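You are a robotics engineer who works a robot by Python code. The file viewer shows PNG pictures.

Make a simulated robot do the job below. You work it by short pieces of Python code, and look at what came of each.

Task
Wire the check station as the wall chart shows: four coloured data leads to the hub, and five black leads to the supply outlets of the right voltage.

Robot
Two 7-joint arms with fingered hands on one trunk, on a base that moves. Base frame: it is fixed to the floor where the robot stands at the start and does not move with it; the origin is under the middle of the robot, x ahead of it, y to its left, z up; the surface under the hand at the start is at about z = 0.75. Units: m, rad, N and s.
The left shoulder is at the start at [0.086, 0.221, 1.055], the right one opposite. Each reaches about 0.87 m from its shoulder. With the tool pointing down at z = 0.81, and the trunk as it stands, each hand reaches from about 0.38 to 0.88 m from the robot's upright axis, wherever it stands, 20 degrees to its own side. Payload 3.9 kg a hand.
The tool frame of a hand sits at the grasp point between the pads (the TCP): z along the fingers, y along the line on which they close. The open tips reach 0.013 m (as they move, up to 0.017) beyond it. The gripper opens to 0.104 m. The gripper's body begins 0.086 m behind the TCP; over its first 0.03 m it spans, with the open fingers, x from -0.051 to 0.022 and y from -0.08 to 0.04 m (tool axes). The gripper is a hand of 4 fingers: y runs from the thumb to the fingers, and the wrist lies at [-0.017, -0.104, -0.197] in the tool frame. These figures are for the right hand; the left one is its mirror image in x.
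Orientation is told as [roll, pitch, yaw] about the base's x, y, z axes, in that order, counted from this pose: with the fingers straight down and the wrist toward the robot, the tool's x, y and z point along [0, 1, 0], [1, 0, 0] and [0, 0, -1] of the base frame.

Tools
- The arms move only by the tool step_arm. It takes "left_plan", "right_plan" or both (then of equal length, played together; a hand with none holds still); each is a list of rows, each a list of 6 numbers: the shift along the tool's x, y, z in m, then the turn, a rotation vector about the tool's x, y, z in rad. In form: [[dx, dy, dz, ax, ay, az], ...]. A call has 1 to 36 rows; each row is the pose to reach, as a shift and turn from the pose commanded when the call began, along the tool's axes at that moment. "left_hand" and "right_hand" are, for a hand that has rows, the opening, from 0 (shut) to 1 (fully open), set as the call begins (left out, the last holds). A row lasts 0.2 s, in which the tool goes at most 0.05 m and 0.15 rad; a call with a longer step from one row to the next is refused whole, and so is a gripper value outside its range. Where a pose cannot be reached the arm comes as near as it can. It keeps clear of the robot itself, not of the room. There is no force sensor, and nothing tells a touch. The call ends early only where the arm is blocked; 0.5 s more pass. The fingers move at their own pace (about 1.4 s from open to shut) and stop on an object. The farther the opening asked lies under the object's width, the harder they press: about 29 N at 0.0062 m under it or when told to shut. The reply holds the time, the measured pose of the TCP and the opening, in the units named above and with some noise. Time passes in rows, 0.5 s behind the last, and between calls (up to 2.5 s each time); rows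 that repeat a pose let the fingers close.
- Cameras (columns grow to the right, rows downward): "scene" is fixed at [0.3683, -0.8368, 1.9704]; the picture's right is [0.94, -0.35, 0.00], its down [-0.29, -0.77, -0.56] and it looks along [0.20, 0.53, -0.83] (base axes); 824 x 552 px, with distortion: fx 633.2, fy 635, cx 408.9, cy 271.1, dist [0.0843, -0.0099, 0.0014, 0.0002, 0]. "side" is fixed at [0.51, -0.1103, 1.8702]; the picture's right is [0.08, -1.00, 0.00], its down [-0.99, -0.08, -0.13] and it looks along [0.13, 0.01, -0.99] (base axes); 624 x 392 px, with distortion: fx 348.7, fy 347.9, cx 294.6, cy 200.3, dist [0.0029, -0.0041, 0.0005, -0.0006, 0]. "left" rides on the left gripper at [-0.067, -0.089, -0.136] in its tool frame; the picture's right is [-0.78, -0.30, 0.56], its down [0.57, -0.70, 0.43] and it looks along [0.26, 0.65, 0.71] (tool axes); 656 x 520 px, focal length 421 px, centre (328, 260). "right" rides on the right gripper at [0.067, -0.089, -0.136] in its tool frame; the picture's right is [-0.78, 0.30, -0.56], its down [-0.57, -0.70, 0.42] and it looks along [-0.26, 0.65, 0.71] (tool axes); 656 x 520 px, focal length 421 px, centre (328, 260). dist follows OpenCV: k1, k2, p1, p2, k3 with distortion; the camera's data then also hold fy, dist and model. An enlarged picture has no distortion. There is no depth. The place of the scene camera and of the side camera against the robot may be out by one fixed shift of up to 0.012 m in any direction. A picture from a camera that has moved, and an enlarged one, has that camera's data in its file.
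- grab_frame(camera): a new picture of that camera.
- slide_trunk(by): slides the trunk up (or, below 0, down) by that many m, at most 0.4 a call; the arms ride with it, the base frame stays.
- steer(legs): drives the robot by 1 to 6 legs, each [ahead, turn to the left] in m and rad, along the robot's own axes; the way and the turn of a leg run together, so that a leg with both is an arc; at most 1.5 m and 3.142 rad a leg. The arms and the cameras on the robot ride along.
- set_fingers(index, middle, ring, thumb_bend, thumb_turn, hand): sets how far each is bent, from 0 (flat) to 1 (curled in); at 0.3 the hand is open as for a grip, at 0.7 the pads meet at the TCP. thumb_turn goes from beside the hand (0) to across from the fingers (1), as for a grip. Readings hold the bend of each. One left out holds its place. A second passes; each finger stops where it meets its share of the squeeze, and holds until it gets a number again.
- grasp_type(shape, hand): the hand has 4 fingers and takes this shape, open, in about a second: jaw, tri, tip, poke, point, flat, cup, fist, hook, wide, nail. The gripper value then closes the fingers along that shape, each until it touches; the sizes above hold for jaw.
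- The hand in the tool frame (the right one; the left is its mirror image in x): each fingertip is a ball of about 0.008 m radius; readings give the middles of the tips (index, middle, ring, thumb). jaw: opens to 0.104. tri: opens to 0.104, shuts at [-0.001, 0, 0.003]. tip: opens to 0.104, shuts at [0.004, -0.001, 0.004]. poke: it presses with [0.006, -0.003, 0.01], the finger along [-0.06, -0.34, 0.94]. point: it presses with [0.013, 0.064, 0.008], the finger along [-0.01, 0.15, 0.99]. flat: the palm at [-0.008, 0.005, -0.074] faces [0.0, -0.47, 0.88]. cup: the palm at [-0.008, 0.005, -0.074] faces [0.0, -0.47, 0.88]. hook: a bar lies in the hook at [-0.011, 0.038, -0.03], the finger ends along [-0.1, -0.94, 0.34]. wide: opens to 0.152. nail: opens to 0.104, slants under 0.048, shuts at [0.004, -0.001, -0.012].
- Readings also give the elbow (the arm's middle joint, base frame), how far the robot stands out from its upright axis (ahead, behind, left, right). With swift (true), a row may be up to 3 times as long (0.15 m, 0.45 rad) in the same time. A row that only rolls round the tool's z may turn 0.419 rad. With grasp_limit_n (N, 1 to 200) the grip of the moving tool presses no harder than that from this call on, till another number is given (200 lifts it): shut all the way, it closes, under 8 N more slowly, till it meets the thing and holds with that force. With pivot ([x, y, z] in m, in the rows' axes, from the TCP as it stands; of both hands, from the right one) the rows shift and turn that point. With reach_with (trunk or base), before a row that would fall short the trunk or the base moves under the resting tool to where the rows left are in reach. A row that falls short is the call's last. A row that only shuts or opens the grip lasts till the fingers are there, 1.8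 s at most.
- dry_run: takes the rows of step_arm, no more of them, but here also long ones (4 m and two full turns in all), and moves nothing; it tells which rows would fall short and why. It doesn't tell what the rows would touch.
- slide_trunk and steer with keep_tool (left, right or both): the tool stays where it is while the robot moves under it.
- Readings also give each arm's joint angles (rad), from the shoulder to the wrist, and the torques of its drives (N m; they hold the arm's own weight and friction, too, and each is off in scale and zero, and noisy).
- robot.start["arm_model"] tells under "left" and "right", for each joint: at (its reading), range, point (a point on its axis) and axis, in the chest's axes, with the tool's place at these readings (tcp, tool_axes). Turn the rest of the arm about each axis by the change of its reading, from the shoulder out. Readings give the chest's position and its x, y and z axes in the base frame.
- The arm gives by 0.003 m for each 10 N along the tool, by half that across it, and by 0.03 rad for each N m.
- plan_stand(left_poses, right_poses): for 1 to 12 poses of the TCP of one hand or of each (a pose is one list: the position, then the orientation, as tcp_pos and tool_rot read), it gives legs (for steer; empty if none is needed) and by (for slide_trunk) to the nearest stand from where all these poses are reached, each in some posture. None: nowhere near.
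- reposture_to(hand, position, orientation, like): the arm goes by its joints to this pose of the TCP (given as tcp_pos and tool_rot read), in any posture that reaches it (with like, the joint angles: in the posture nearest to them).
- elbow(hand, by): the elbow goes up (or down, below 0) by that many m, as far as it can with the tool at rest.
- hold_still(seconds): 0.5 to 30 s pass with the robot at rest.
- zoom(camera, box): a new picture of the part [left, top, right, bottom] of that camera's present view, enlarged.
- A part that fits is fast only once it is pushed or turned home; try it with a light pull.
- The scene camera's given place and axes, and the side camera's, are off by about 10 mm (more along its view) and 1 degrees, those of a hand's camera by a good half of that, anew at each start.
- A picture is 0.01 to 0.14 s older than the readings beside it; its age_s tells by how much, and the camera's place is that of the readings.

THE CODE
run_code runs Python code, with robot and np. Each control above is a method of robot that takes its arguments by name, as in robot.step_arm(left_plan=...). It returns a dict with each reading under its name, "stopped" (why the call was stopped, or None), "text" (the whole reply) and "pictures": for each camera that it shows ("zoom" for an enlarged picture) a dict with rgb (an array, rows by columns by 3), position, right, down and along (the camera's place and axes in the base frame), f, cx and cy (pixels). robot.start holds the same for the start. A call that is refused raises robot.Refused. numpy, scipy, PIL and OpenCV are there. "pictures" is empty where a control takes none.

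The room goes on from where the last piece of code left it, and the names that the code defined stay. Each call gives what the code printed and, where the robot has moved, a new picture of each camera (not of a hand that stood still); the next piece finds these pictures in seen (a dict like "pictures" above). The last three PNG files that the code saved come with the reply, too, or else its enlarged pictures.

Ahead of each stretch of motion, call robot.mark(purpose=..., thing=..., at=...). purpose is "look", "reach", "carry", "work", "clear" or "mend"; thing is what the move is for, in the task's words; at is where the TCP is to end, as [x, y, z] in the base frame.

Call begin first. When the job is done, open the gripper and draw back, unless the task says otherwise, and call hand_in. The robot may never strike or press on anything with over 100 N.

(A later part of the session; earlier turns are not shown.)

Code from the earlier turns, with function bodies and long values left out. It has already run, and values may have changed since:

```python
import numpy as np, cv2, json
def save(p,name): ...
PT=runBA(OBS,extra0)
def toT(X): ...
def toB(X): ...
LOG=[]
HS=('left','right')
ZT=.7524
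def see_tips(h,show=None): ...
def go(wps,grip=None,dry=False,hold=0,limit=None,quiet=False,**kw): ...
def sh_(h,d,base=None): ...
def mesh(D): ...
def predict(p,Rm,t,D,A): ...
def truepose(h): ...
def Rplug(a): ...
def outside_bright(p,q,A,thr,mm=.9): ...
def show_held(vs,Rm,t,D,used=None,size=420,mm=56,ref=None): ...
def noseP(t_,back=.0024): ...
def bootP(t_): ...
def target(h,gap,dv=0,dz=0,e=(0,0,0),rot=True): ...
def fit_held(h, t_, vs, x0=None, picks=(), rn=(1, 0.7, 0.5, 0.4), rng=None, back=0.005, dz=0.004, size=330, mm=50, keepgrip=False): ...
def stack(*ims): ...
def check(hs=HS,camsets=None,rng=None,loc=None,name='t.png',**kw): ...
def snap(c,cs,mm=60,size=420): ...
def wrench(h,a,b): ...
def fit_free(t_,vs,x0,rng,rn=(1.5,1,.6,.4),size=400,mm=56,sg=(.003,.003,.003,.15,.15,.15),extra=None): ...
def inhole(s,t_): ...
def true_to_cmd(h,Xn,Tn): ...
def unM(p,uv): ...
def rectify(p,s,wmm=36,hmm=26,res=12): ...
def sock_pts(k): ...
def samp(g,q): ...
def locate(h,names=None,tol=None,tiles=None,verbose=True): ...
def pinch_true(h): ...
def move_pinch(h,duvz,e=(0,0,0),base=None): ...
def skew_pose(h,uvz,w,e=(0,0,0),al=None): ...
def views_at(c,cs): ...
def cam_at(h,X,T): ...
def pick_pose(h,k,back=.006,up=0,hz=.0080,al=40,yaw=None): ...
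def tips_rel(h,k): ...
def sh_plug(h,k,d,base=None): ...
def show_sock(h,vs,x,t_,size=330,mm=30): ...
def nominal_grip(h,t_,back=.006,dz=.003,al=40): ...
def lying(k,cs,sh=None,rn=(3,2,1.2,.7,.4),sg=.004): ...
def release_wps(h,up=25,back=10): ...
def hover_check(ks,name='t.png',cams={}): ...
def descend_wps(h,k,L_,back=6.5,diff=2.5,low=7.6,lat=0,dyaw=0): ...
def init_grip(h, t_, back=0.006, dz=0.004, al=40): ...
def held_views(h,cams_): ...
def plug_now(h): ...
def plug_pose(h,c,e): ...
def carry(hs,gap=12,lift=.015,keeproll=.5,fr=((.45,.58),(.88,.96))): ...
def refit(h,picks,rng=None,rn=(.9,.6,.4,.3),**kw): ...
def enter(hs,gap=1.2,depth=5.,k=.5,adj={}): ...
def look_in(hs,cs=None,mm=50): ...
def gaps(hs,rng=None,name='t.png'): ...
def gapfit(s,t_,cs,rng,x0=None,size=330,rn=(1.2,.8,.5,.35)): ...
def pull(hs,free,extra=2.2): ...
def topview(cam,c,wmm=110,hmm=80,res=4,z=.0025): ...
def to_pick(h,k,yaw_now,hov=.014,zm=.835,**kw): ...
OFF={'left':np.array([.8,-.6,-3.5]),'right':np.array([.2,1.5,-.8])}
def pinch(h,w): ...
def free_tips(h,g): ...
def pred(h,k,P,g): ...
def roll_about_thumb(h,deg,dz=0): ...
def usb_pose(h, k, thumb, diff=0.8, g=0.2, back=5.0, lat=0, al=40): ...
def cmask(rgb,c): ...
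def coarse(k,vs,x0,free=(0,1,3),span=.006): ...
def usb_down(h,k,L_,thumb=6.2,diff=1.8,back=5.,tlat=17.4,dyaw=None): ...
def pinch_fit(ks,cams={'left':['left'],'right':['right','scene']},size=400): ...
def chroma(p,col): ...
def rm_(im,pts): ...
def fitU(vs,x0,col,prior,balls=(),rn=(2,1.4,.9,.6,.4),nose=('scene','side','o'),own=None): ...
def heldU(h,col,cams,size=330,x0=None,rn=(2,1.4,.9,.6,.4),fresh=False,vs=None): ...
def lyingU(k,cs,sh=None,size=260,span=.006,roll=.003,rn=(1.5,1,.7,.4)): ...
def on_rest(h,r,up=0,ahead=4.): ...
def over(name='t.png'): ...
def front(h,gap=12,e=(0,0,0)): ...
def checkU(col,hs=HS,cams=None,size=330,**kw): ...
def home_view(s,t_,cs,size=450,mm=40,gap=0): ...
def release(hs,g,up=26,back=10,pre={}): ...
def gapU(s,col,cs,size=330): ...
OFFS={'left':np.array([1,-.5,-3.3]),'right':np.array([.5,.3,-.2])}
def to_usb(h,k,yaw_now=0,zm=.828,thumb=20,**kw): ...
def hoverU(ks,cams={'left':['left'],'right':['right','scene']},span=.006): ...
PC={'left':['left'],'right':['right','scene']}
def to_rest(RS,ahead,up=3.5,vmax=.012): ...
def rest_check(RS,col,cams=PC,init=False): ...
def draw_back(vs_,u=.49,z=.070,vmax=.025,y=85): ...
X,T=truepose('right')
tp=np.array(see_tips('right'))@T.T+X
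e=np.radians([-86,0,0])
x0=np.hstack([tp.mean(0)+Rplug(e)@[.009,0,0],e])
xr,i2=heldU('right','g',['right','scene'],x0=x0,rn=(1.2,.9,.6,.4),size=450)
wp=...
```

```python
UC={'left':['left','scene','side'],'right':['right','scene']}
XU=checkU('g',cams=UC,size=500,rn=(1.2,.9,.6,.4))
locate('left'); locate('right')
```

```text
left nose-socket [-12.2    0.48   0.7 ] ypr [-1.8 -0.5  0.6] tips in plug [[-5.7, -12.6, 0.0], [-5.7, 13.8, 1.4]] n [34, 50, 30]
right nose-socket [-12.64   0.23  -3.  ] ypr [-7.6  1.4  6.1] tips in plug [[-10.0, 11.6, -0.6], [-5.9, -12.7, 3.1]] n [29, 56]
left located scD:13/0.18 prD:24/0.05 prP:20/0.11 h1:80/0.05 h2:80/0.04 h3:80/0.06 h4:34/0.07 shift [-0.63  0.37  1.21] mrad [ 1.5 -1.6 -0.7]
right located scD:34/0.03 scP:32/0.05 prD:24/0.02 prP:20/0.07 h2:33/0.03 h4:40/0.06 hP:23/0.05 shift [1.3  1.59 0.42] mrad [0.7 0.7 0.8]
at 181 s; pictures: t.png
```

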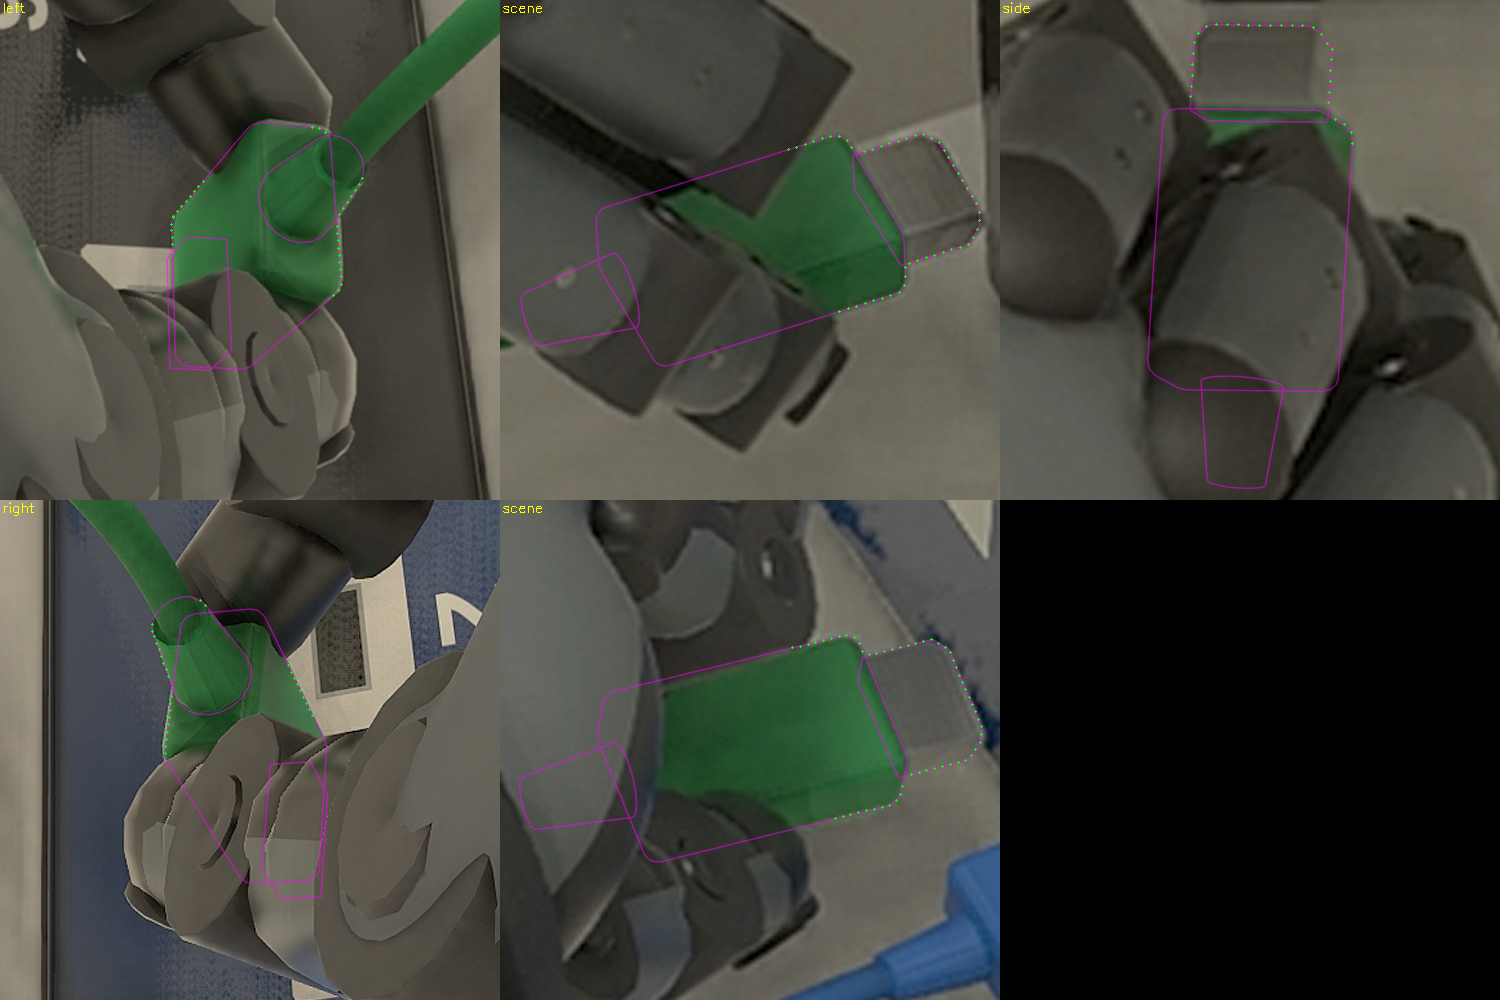

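```python
wp={}
for h in HS:
    e=plug_now(h)[1]; wp[h]=[target(h,2.5,e=(e[0]*.35,e[1]*.3,e[2]*.15))]
robot.mark(purpose='carry',thing='green plugs into the scanner and hub port 3',at=wp['left'][-1][0].tolist())
go(wp,vmax=.006,nmin=3)
XU=checkU('g',cams=UC,size=420,rn=(1.8,1.3,.9,.6,.4))
```

```text
left 3 rows; cam-cmd [-0.8 -0.2 -4.5] tcp-cmd [ 0.8 -0.3 -4.7] deg [-0.32 -0.25 -0.02] w 0.0099 tips [-0.0082, 0.0121, 0.0036] [0.0008, -0.0128, 0.0026]
right 3 rows; cam-cmd [-0.3  0.2 -1.2] tcp-cmd [-0.3  0.8 -1.2] deg [-0.17 -0.25  0.2 ] w 0.0112 tips [0.0084, 0.0096, 0.0038] [-0.001, -0.0131, 0.0028]
left nose-socket [-2.99  0.87  0.59] ypr [ 0.3 -1.1  0.8] tips in plug [[-4.8, -13.2, -0.4], [-4.2, 13.3, 0.6]] n [30, 48, 31]
right nose-socket [-1.19 -0.03  1.49] ypr [ 0.6 -0.6 -2.7] tips in plug [[-9.4, 12.6, -0.7], [-6.8, -11.8, 0.1]] n [27, 54]
at 182 s; pictures: scene, right, left, side, t.png
```

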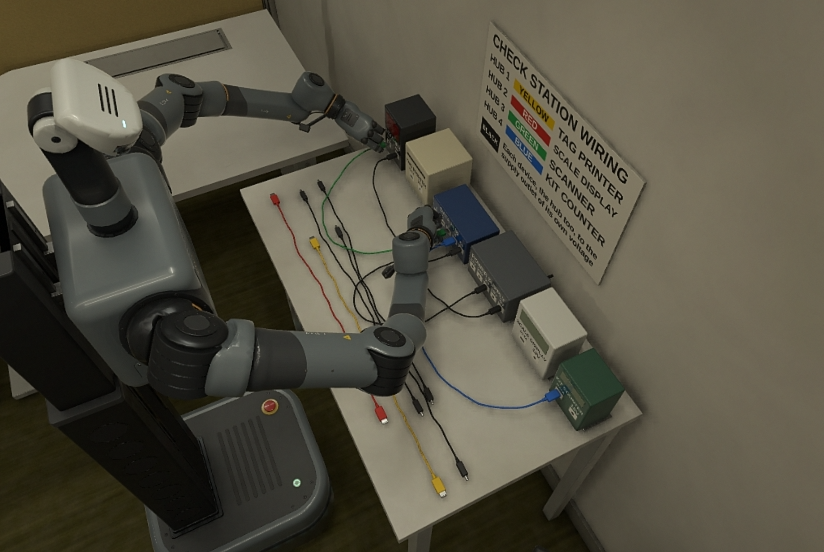

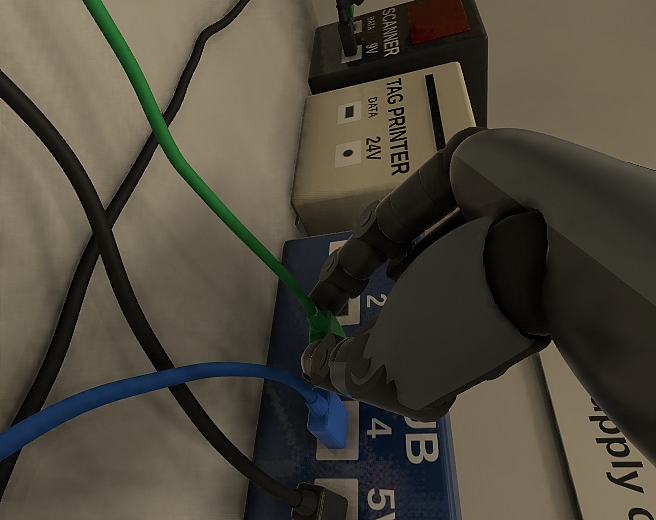

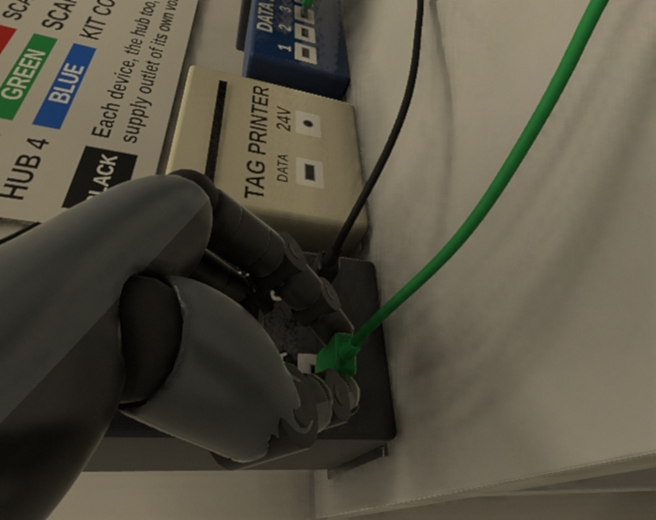

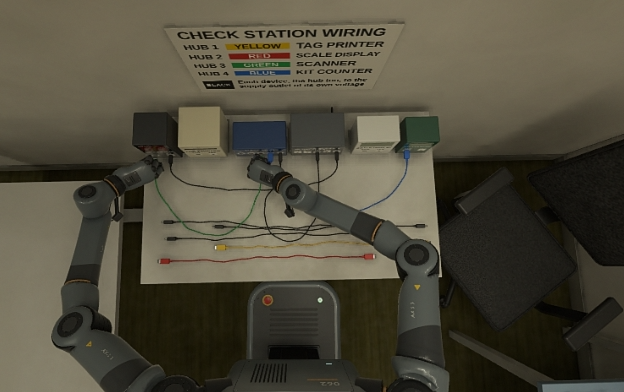

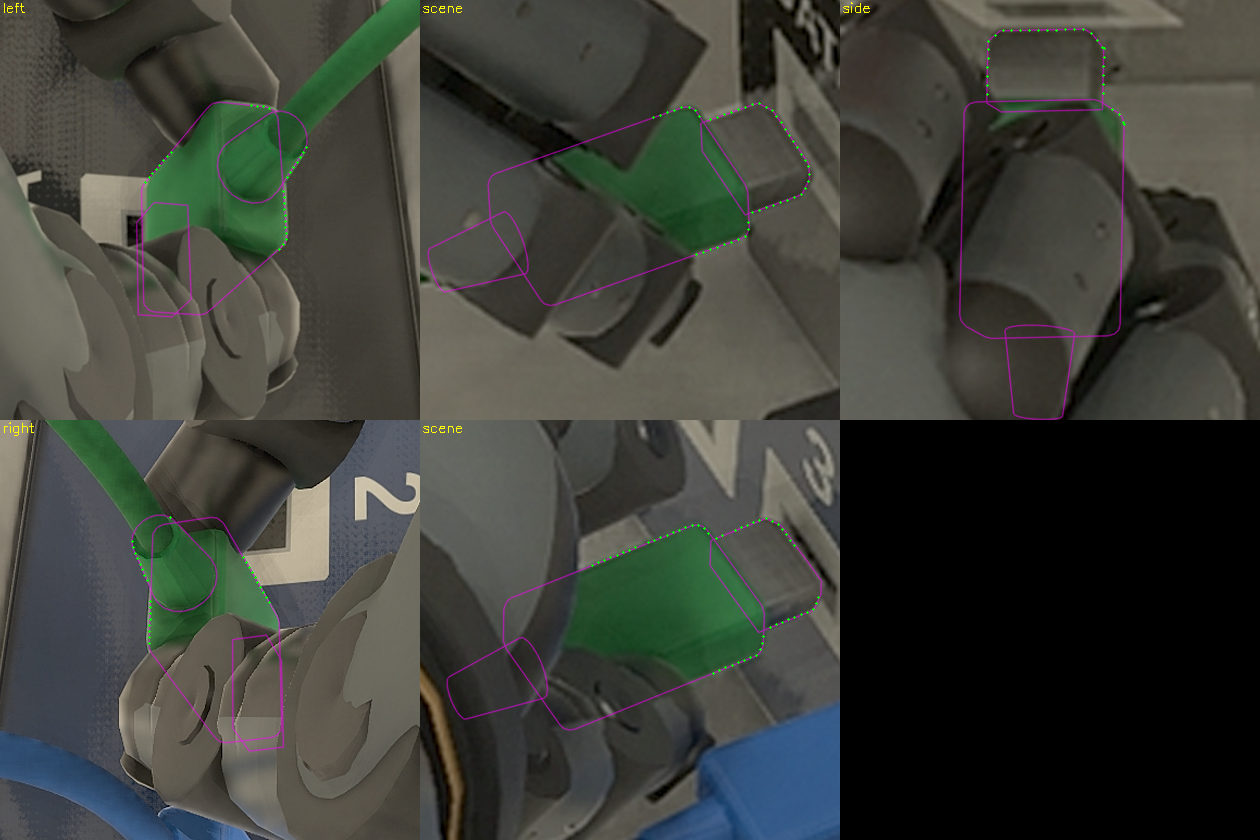

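```python
b0=LOG[-1]
wp=enter(HS,gap=1.3,depth=4.6,k=.5,adj={'left':(0,-.1),'right':(0,-.2)})
robot.mark(purpose='work',thing='push the green plugs into the scanner and hub port 3',at=wp['left'][-1][0].tolist())
go(wp,vmax=.002)
XU=checkU('g',cams=UC,size=420,rn=(1.5,1,.6,.4))
for h in HS: print(h,wrench(h,b0,LOG[-1])[0])
```

```text
left 4 rows; cam-cmd [-1.2  1.6 -3.8] tcp-cmd [-1.5  0.4 -5.3] deg [-0.09 -0.06  0.11] w 0.01 tips [-0.0082, 0.0121, 0.0036] [-0.001, -0.0139, 0.003]
right 4 rows; cam-cmd [-3.5  1.8  0.9] tcp-cmd [-2.7  0.7 -0.2] deg [-0.26 -0.39  0.04] w 0.0083 tips [0.0084, 0.0096, 0.0038] [-0.001, -0.0131, 0.0028]
left nose-socket [ 1.22 -0.35  0.14] ypr [-1.3  0.7  1.5] tips in plug [[-4.5, -12.9, 0.2], [-5.9, 14.0, -0.8]] n [35, 29, 13]
right nose-socket [0.61 0.83 0.18] ypr [ 0.8 -1.  -1.8] tips in plug [[-9.2, 12.7, -0.3], [-6.8, -11.7, 0.3]] n [27, 42]
left [ 2.9423 -0.2272 -0.1773]
right [ 5.0771  2.3649 -1.1693]
at 183 s; pictures: scene, left, side, t.png
```

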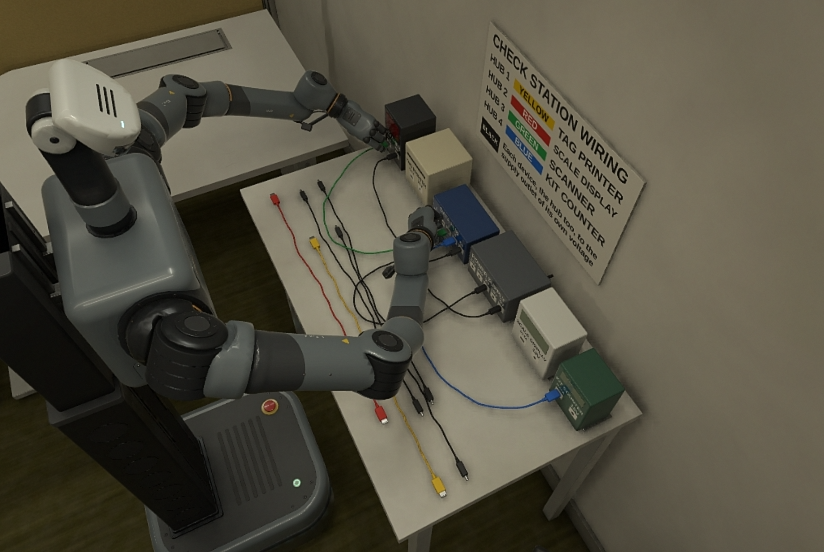

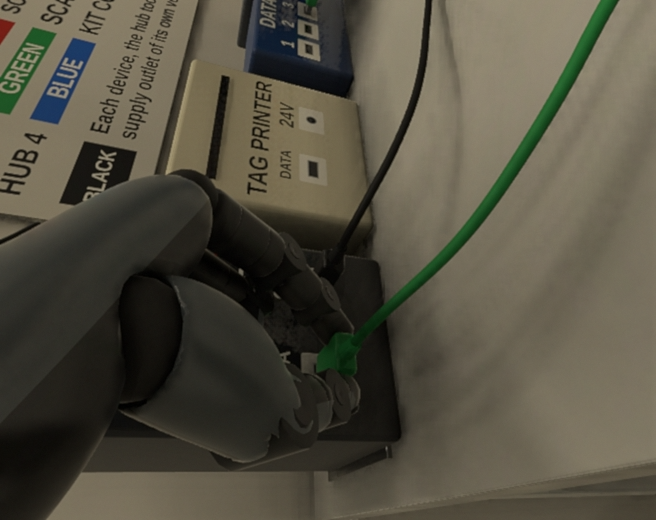

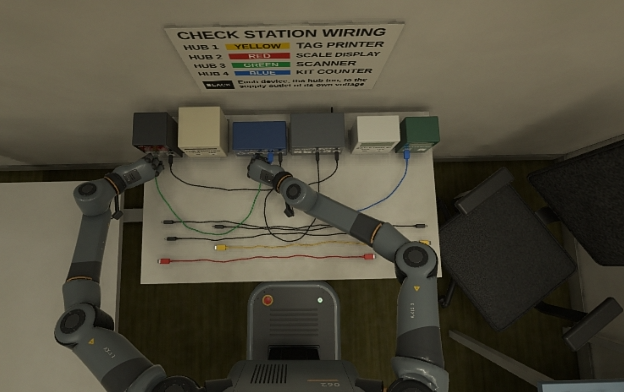

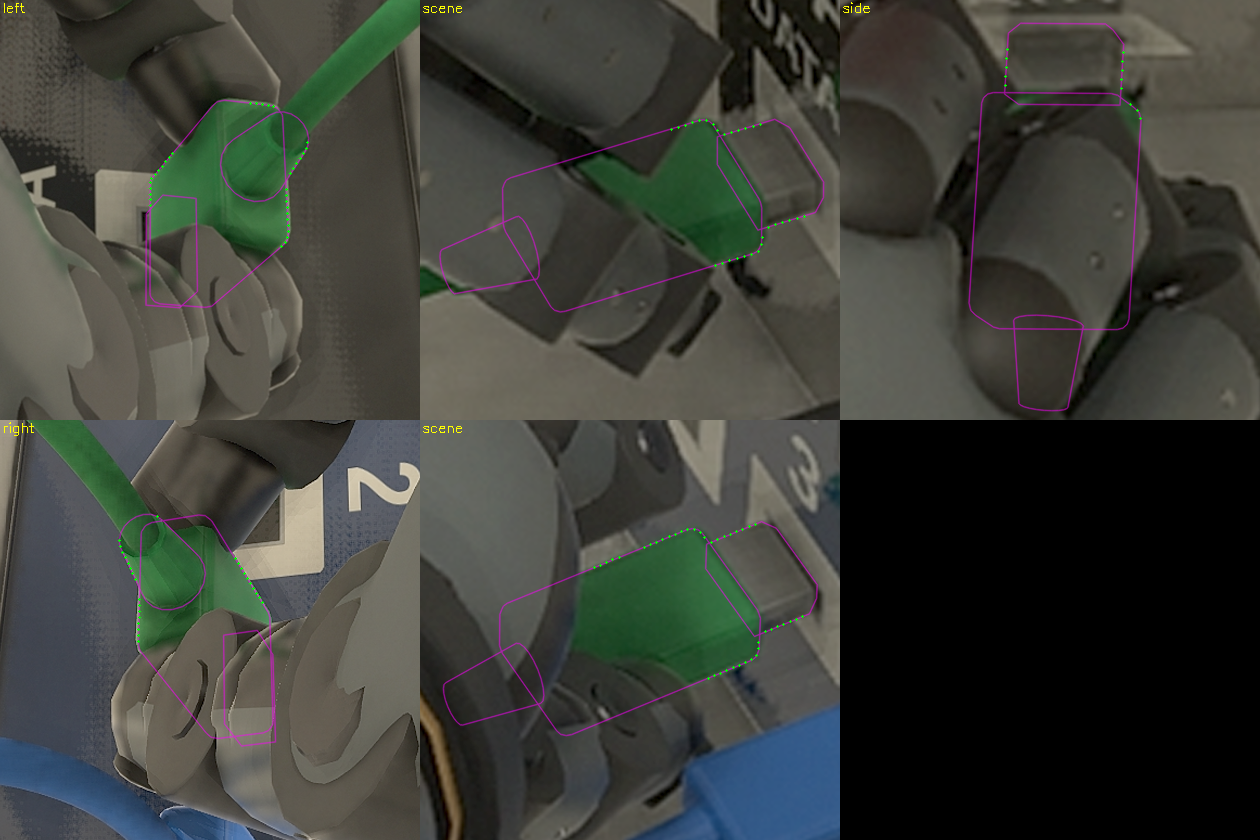

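```python
go({'left':[sh_('left',[4,-1,0]),sh_('left',[13.5,-3.2,-.6])],'right':[sh_('right',[0,-1,-.3]),sh_('right',[1,-1.2,-.8])]},vmax=.004,hold=1)
XU=checkU('g',cams=UC,size=420,rn=(2,1.5,1,.6,.4))
for h in HS: print(h,wrench(h,b0,LOG[-1])[0])
```

```text
left 4 rows; cam-cmd [-7.6  2.2 -1.9] tcp-cmd [-6.2  2.7 -4.7] deg [-0.    0.09  0.08] w 0.0104 tips [-0.0082, 0.0121, 0.0036] [-0.0028, -0.0138, 0.0033]
right 4 rows; cam-cmd [-3.9  2.1  0.6] tcp-cmd [-4.   1.6 -0. ] deg [-0.35 -0.42 -0.12] w 0.0085 tips [0.0074, 0.0087, 0.003] [-0.0035, -0.014, 0.0028]
left nose-socket [7.91 0.73 0.31] ypr [ 4.1 -1.1 -0.9] tips in plug [[-4.3, -13.0, 0.4], [-4.4, 13.5, -0.7]] n [39, 13, 0]
right nose-socket [0.6  0.48 0.66] ypr [ 3.6  0.8 -6.3] tips in plug [[-8.6, 12.2, 0.2], [-5.9, -12.8, -0.8]] n [28, 36]
left [12.7207 -1.529  -1.3901]
right [ 7.7811  4.7725 -1.9749]
at 185 s; pictures: scene, left, side, t.png
```

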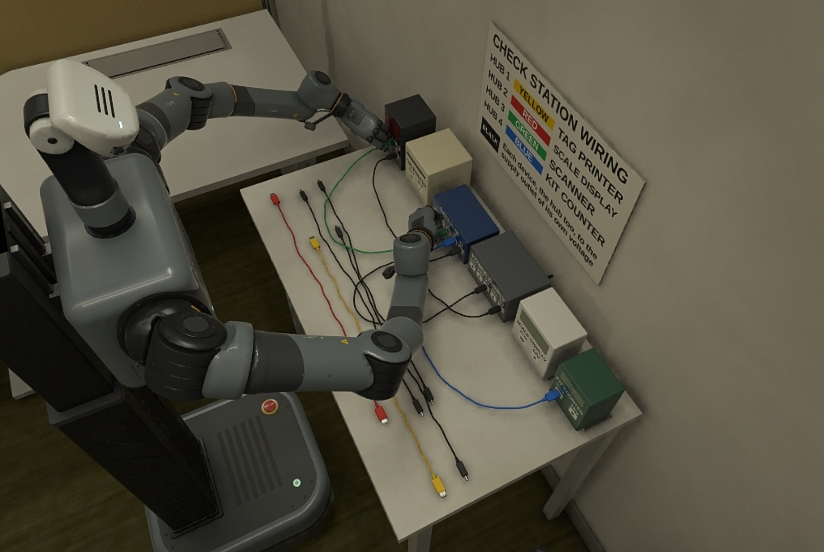

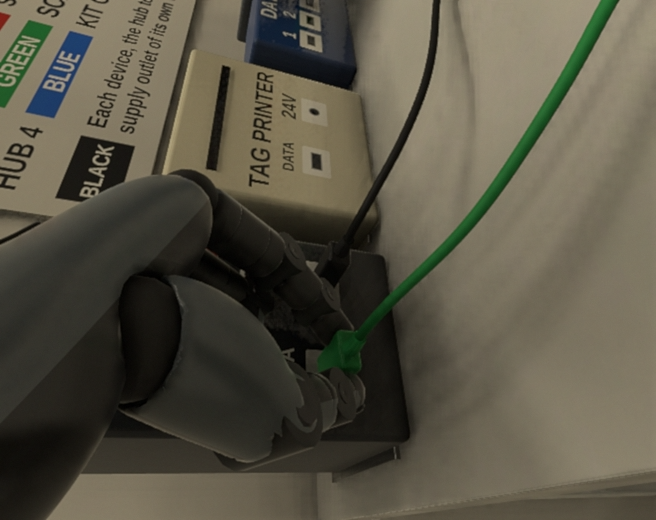

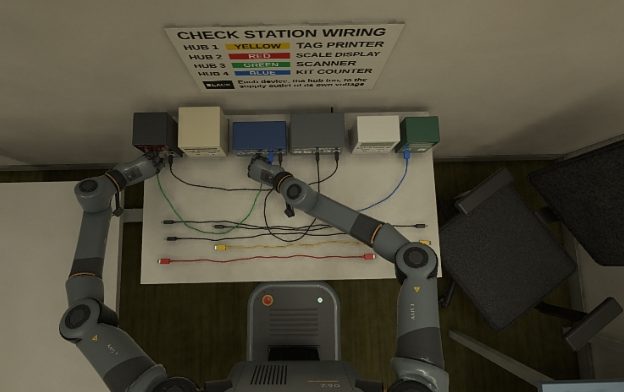

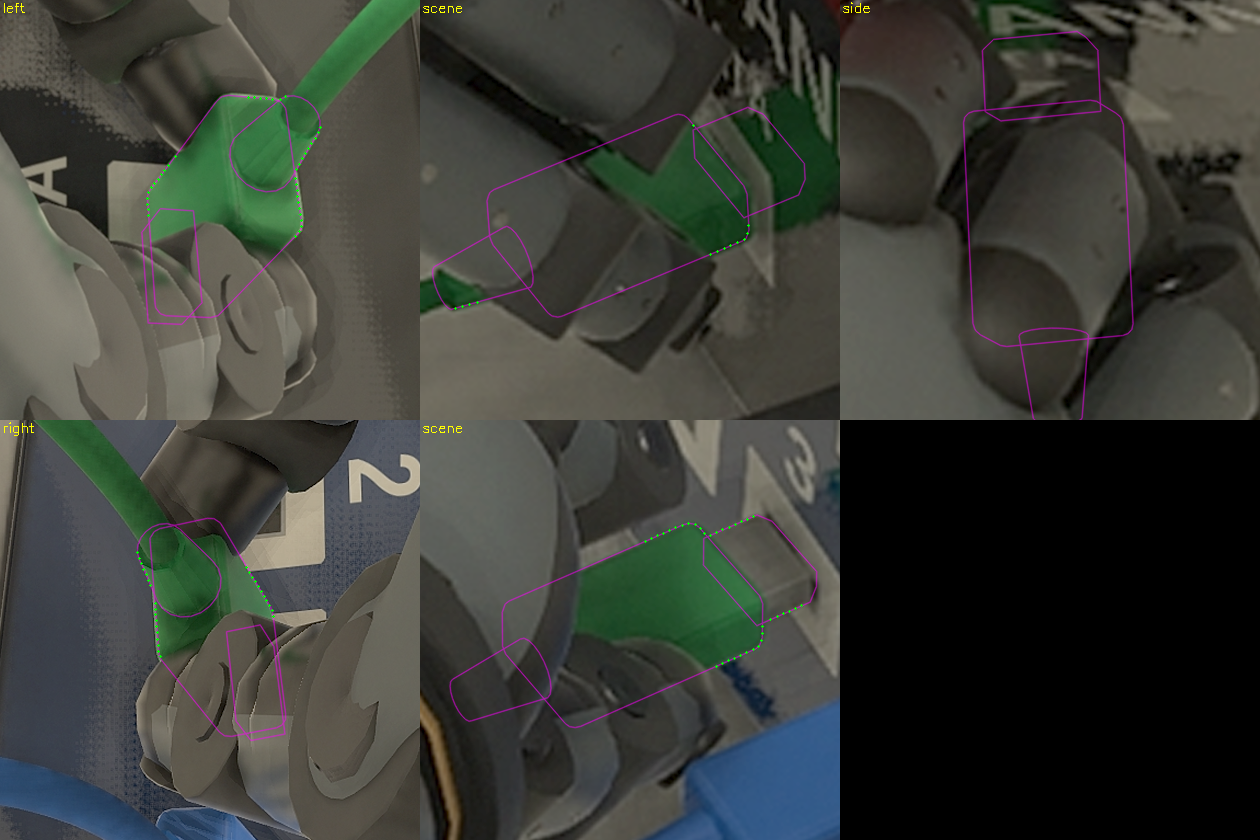

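```python
go({'left':[sh_('left',[1.5,1.5,0]),sh_('left',[4,1.8,0])],'right':[sh_('right',[-3,0,0]),move_pinch('right',[-3.8,.6,-.3],e=(-1,0,4))]},vmax=.003,hold=1)
XU=checkU('g',cams=UC,size=420,rn=(1.5,1,.6,.4))
for h in HS: print(h,wrench(h,b0,LOG[-1])[0])
```

```text
left 2 rows; cam-cmd [-9.   1.  -3.8] tcp-cmd [-9.2  0.7 -4. ] deg [-0.08  0.11 -0.22] w 0.0106 tips [-0.0082, 0.0121, 0.0036] [0.0, -0.0137, 0.003]
right 2 rows; cam-cmd [-3.1  2.3  0.8] tcp-cmd [-1.8  1.5 -0.7] deg [ 0.03 -0.78  0.11] w 0.0084 tips [0.008, 0.0093, 0.0039] [-0.0016, -0.0138, 0.0033]
left nose-socket [7.97 0.18 0.36] ypr [-0.   0.3 -0.3] tips in plug [[-1.3, -13.8, -0.7], [-1.1, 13.3, -0.2]] n [40, 12, 0]
right nose-socket [-0.43  0.64  0.66] ypr [-0.1 -3.2  1.4] tips in plug [[-9.4, 11.8, -0.1], [-6.7, -13.1, -0.4]] n [33, 36]
left [21.361   0.8701 -1.7471]
right [-1.6945  0.7933 -0.0228]
at 186 s; pictures: scene, right, side, t.png
```

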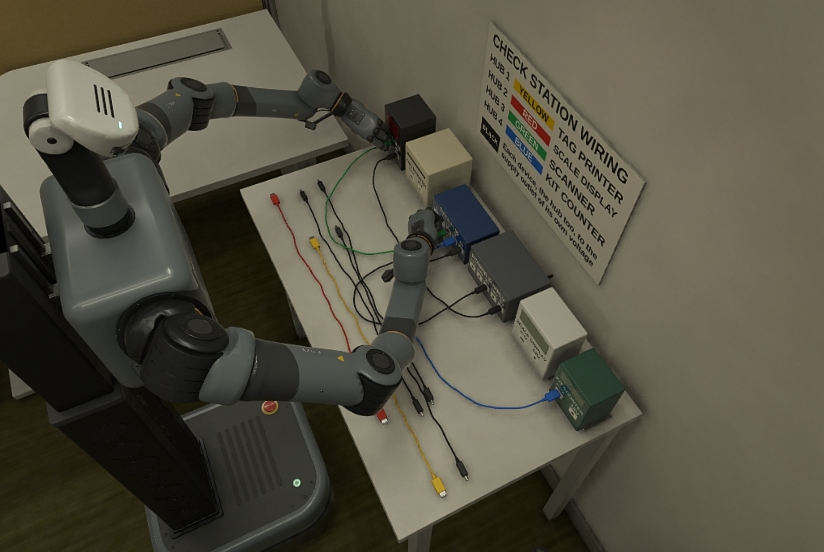

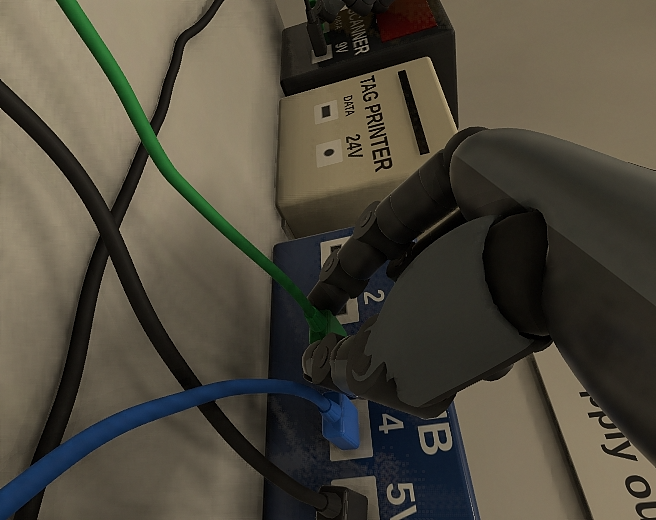

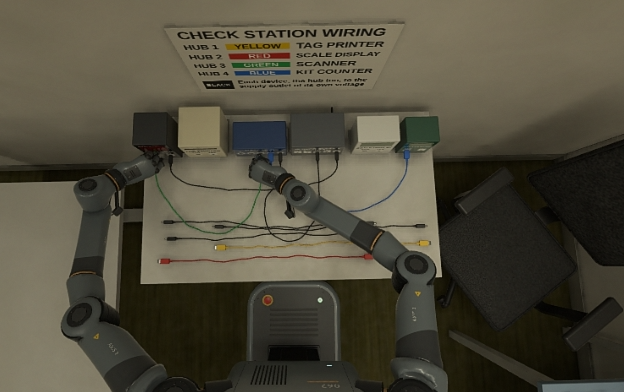

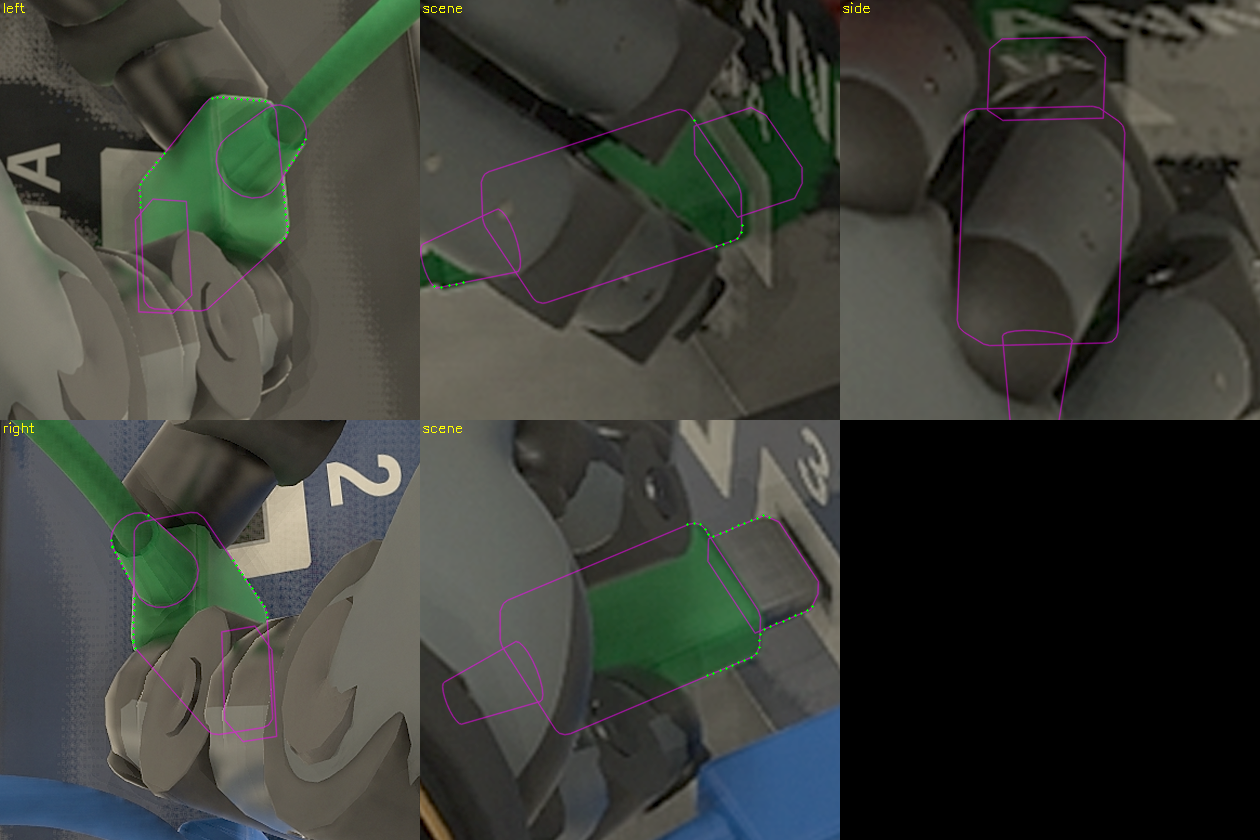

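```python
a=home_view('scD','U',['scene','left','right'],mm=30); b=snap(PT['scD']+toB([-.004,0,0]),['scene','left','right'],mm=30,size=450)
save(stack(a,b),'t.png'); print(toT(PT['scD']),toT(PT['scP']),toT(PT['h4']),toT(PT['kcD']))
locate('left'); locate('right')
```

```text
[0.8012 0.2713 0.791 ] [0.8011 0.2232 0.791 ] [ 0.8011 -0.0943  0.791 ] [ 0.8011 -0.5299  0.791 ]
left located scD:14/0.03 scP:10/0.31 prD:24/0.03 prP:20/0.11 h1:80/0.04 h2:80/0.05 h3:27/0.07 shift [0.08 0.65 0.74] mrad [ 0.7 -0.6  0.2]
right located scP:23/0.02 prD:24/0.05 prP:20/0.07 h1:29/0.03 h2:23/0.05 h4:37/0.05 hP:23/0.03 shift [ 1.68  0.95 -1.4 ] mrad [-0.8 -0.8 -0.6]
at 186 s; pictures: t.png
```

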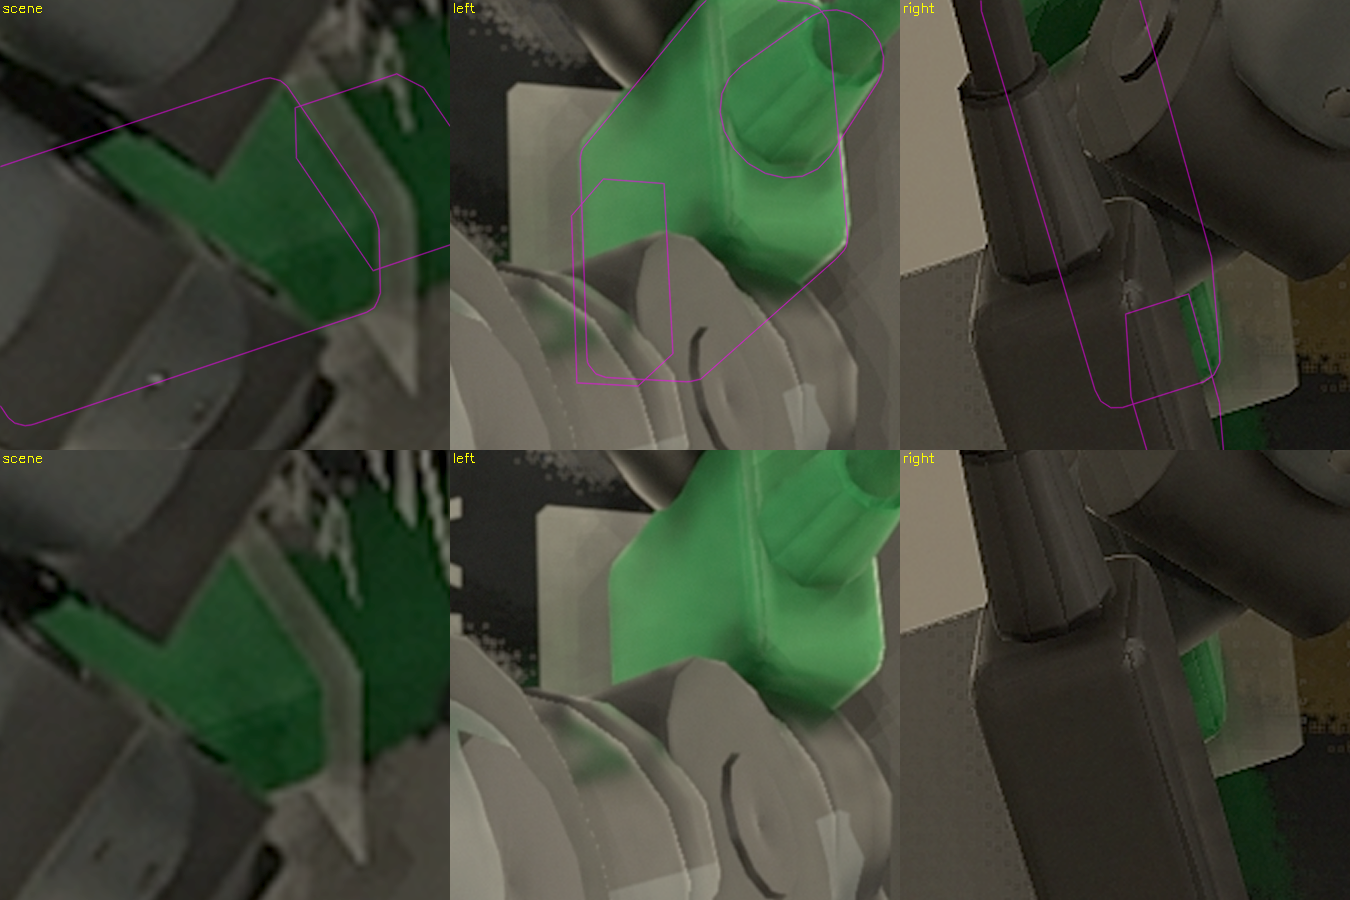

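```python
robot.mark(purpose='work',thing='light pull on the green plug in the scanner',at=sh_('left',[-12,0,0])[0].tolist())
go({'left':[sh_('left',[-12,.8,.3])]},vmax=.006)
XU=checkU('g',hs=['right'],cams=UC,size=500,rn=(1.5,1,.6,.4))
for h in HS: print(h,wrench(h,b0,LOG[-1])[0])
save(home_view('scD','U',['scene','left','right'],mm=30,size=330),'a.png')
```

```text
left 3 rows; cam-cmd [-1.3  0.8 -3.4] tcp-cmd [ 0.3 -0.3 -4.3] deg [-0.14 -0.23  0.09] w 0.0103 tips [-0.0082, 0.0121, 0.0036] [0.0023, -0.0139, 0.0019]
right nose-socket [1.37 0.36 0.49] ypr [-0.1 -6.6 -0.3] tips in plug [[-9.4, 11.7, 0.1], [-6.3, -12.2, -0.6]] n [33, 27]
left [-1.7606 -1.1917  0.8755]
right [ 1.6367  1.3819 -0.0789]
at 187 s; pictures: scene, side, t.png, a.png
```

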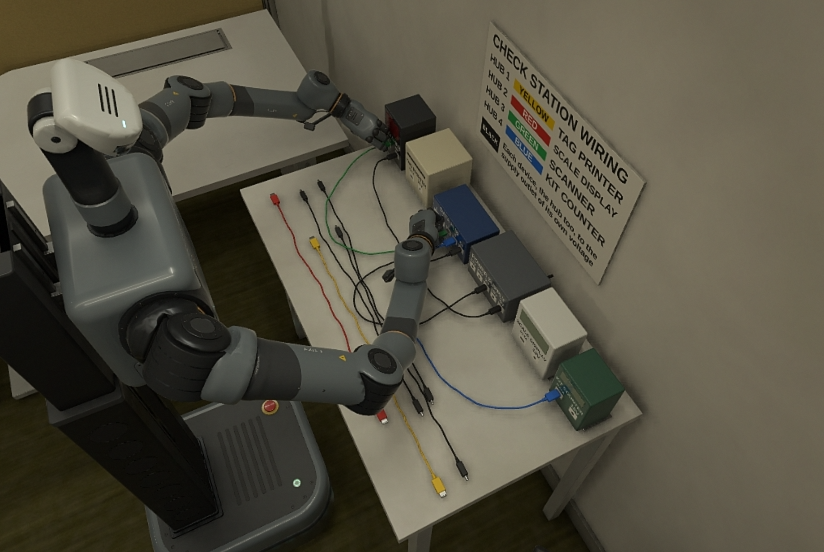

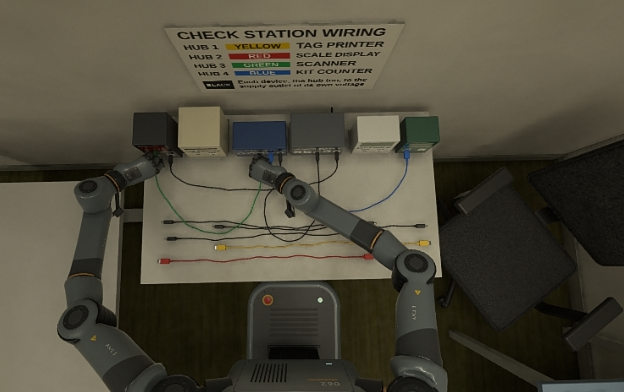

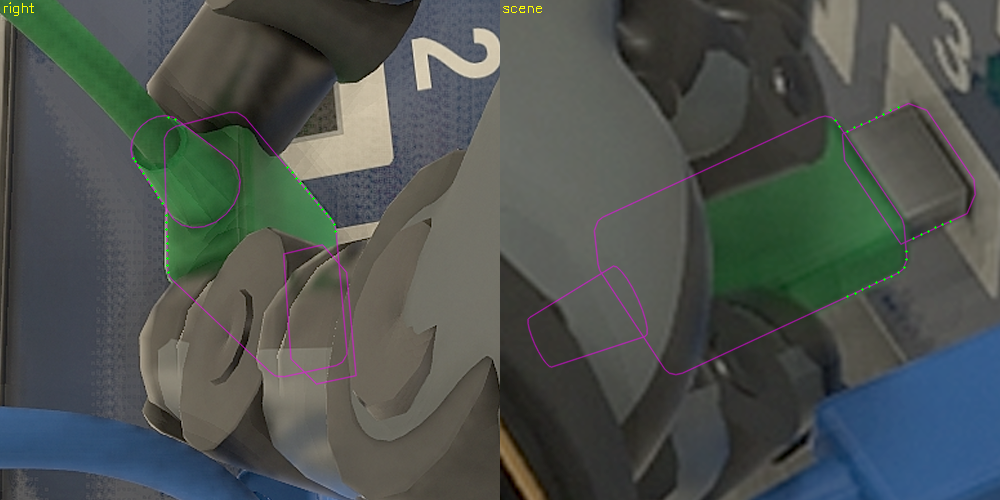

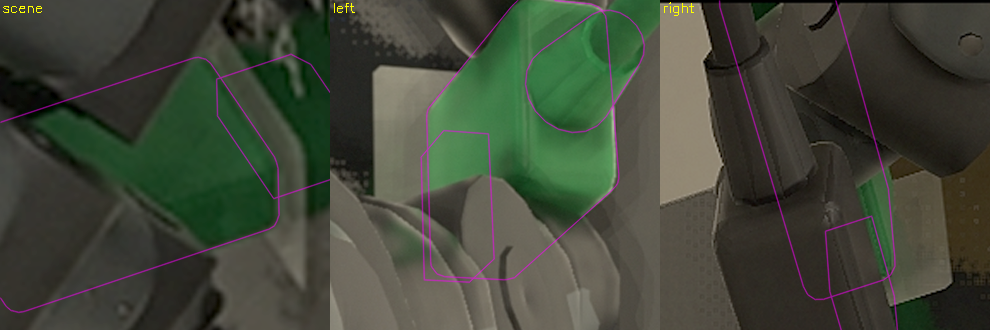

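```python
robot.mark(purpose='work',thing='push the green plug home in hub port 3',at=sh_('right',[13,0,2])[0].tolist())
go({'right':[sh_('right',[2.5,0,2.3]),sh_('right',[13,.5,2.2])]},vmax=.004,hold=1)
XU=checkU('g',hs=['right'],cams=UC,size=450,rn=(2,1.5,1,.6,.4))
for h in HS: print(h,wrench(h,b0,LOG[-1])[0])
save(home_view('h3','U',['scene','right','left'],mm=40,size=400),'a.png')
```

```text
right 5 rows; cam-cmd [-7.4  3.8 -2. ] tcp-cmd [-6.5  3.  -3.1] deg [ 0.02 -0.2   0.25] w 0.008 tips [0.008, 0.0093, 0.0039] [-0.0011, -0.0139, 0.003]
right nose-socket [4.85 0.2  0.4 ] ypr [-3.8 -2.4  0.9] tips in plug [[-7.8, 12.3, -0.4], [-4.1, -12.4, -1.0]] n [34, 17]
left [-4.8172 -1.6168  2.4231]
right [17.6017  5.9352 -1.8414]
at 189 s; pictures: scene, right, side, t.png, a.png
```

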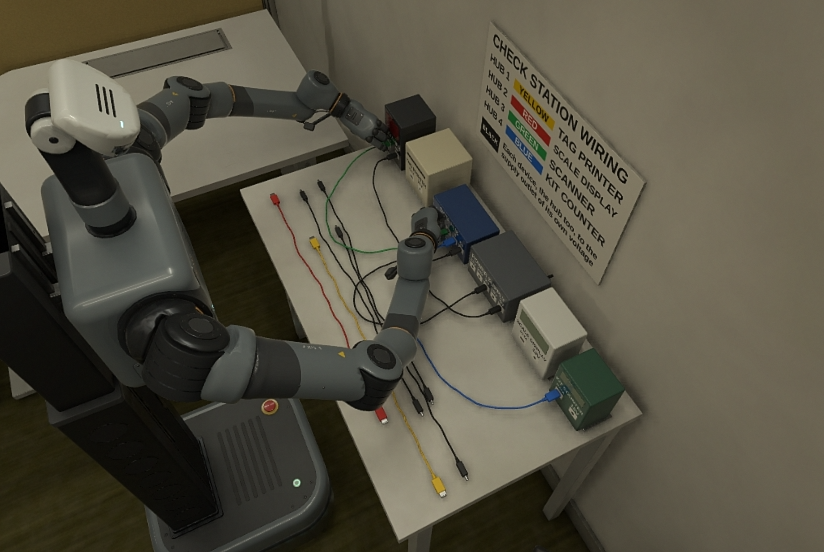

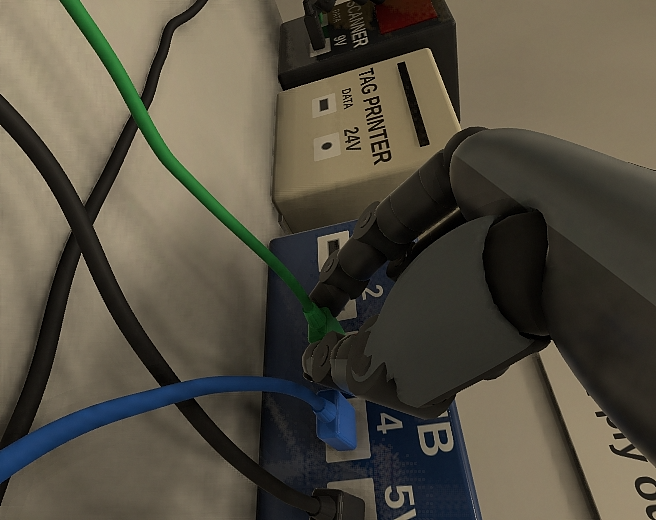

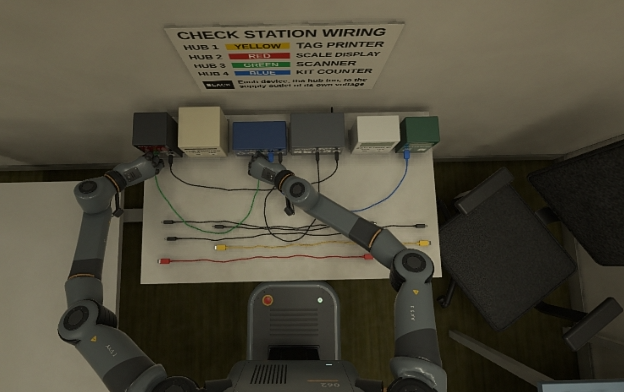

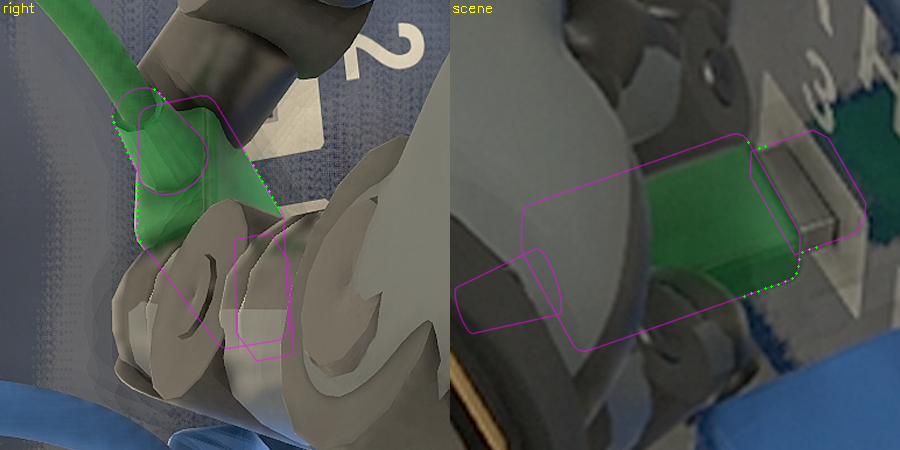

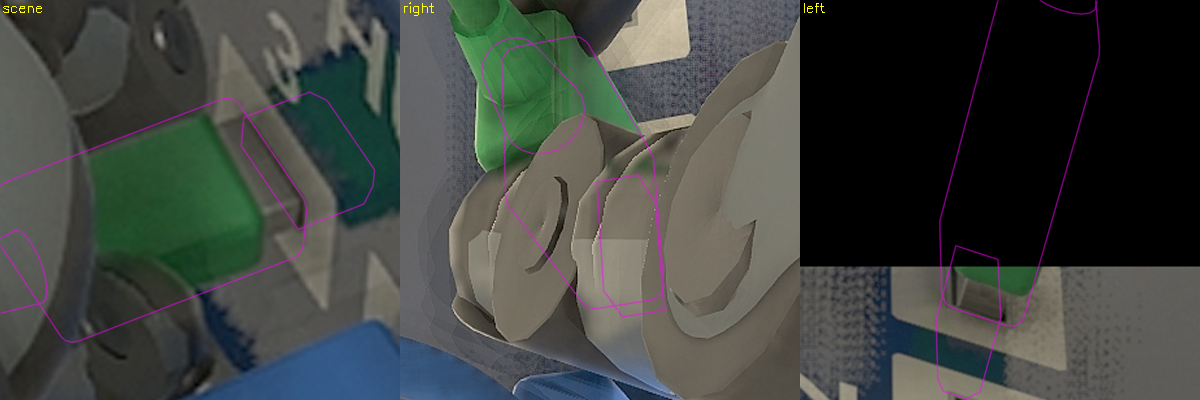

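```python
go({'right':[sh_('right',[.3,-1.4,.6]),sh_('right',[1,-2.4,1]),sh_('right',[3,-2.4,1])],'left':[sh_('left',[2,0,0]),sh_('left',[1,0,2]),sh_('left',[-14,0,26])]},grip={'left':.2},vmax=.012,ease=False,hold=1)
XU=checkU('g',hs=['right'],cams=UC,size=450,rn=(2,1.5,1,.6,.4))
print(wrench('right',b0,LOG[-1])[0])
save(home_view('h3','U',['scene','right','left'],mm=40,size=400),'a.png')
```

```text
right 6 rows; cam-cmd [-7.1  3.1 -2.7] tcp-cmd [-6.   3.9 -1.7] deg [ 0.05 -0.07  0.38] w 0.008 tips [0.0084, 0.009, 0.0039] [-0.001, -0.0135, 0.0027]
left 6 rows; cam-cmd [-1.2 -1.4 -5.6] tcp-cmd [-0.7 -0.1 -6.2] deg [-0.12 -0.24  0.1 ] w 0.0206 tips [-0.0073, 0.0178, 0.0038] [-0.0002, -0.0185, 0.0029]
right nose-socket [8.51 0.54 0.1 ] ypr [-0.7  2.2  0.8] tips in plug [[-7.5, 12.0, -0.8], [-4.8, -12.2, -0.6]] n [30, 13]
[15.777   2.4907 -1.189 ]
at 191 s; pictures: scene, right, left, side, t.png, a.png
```

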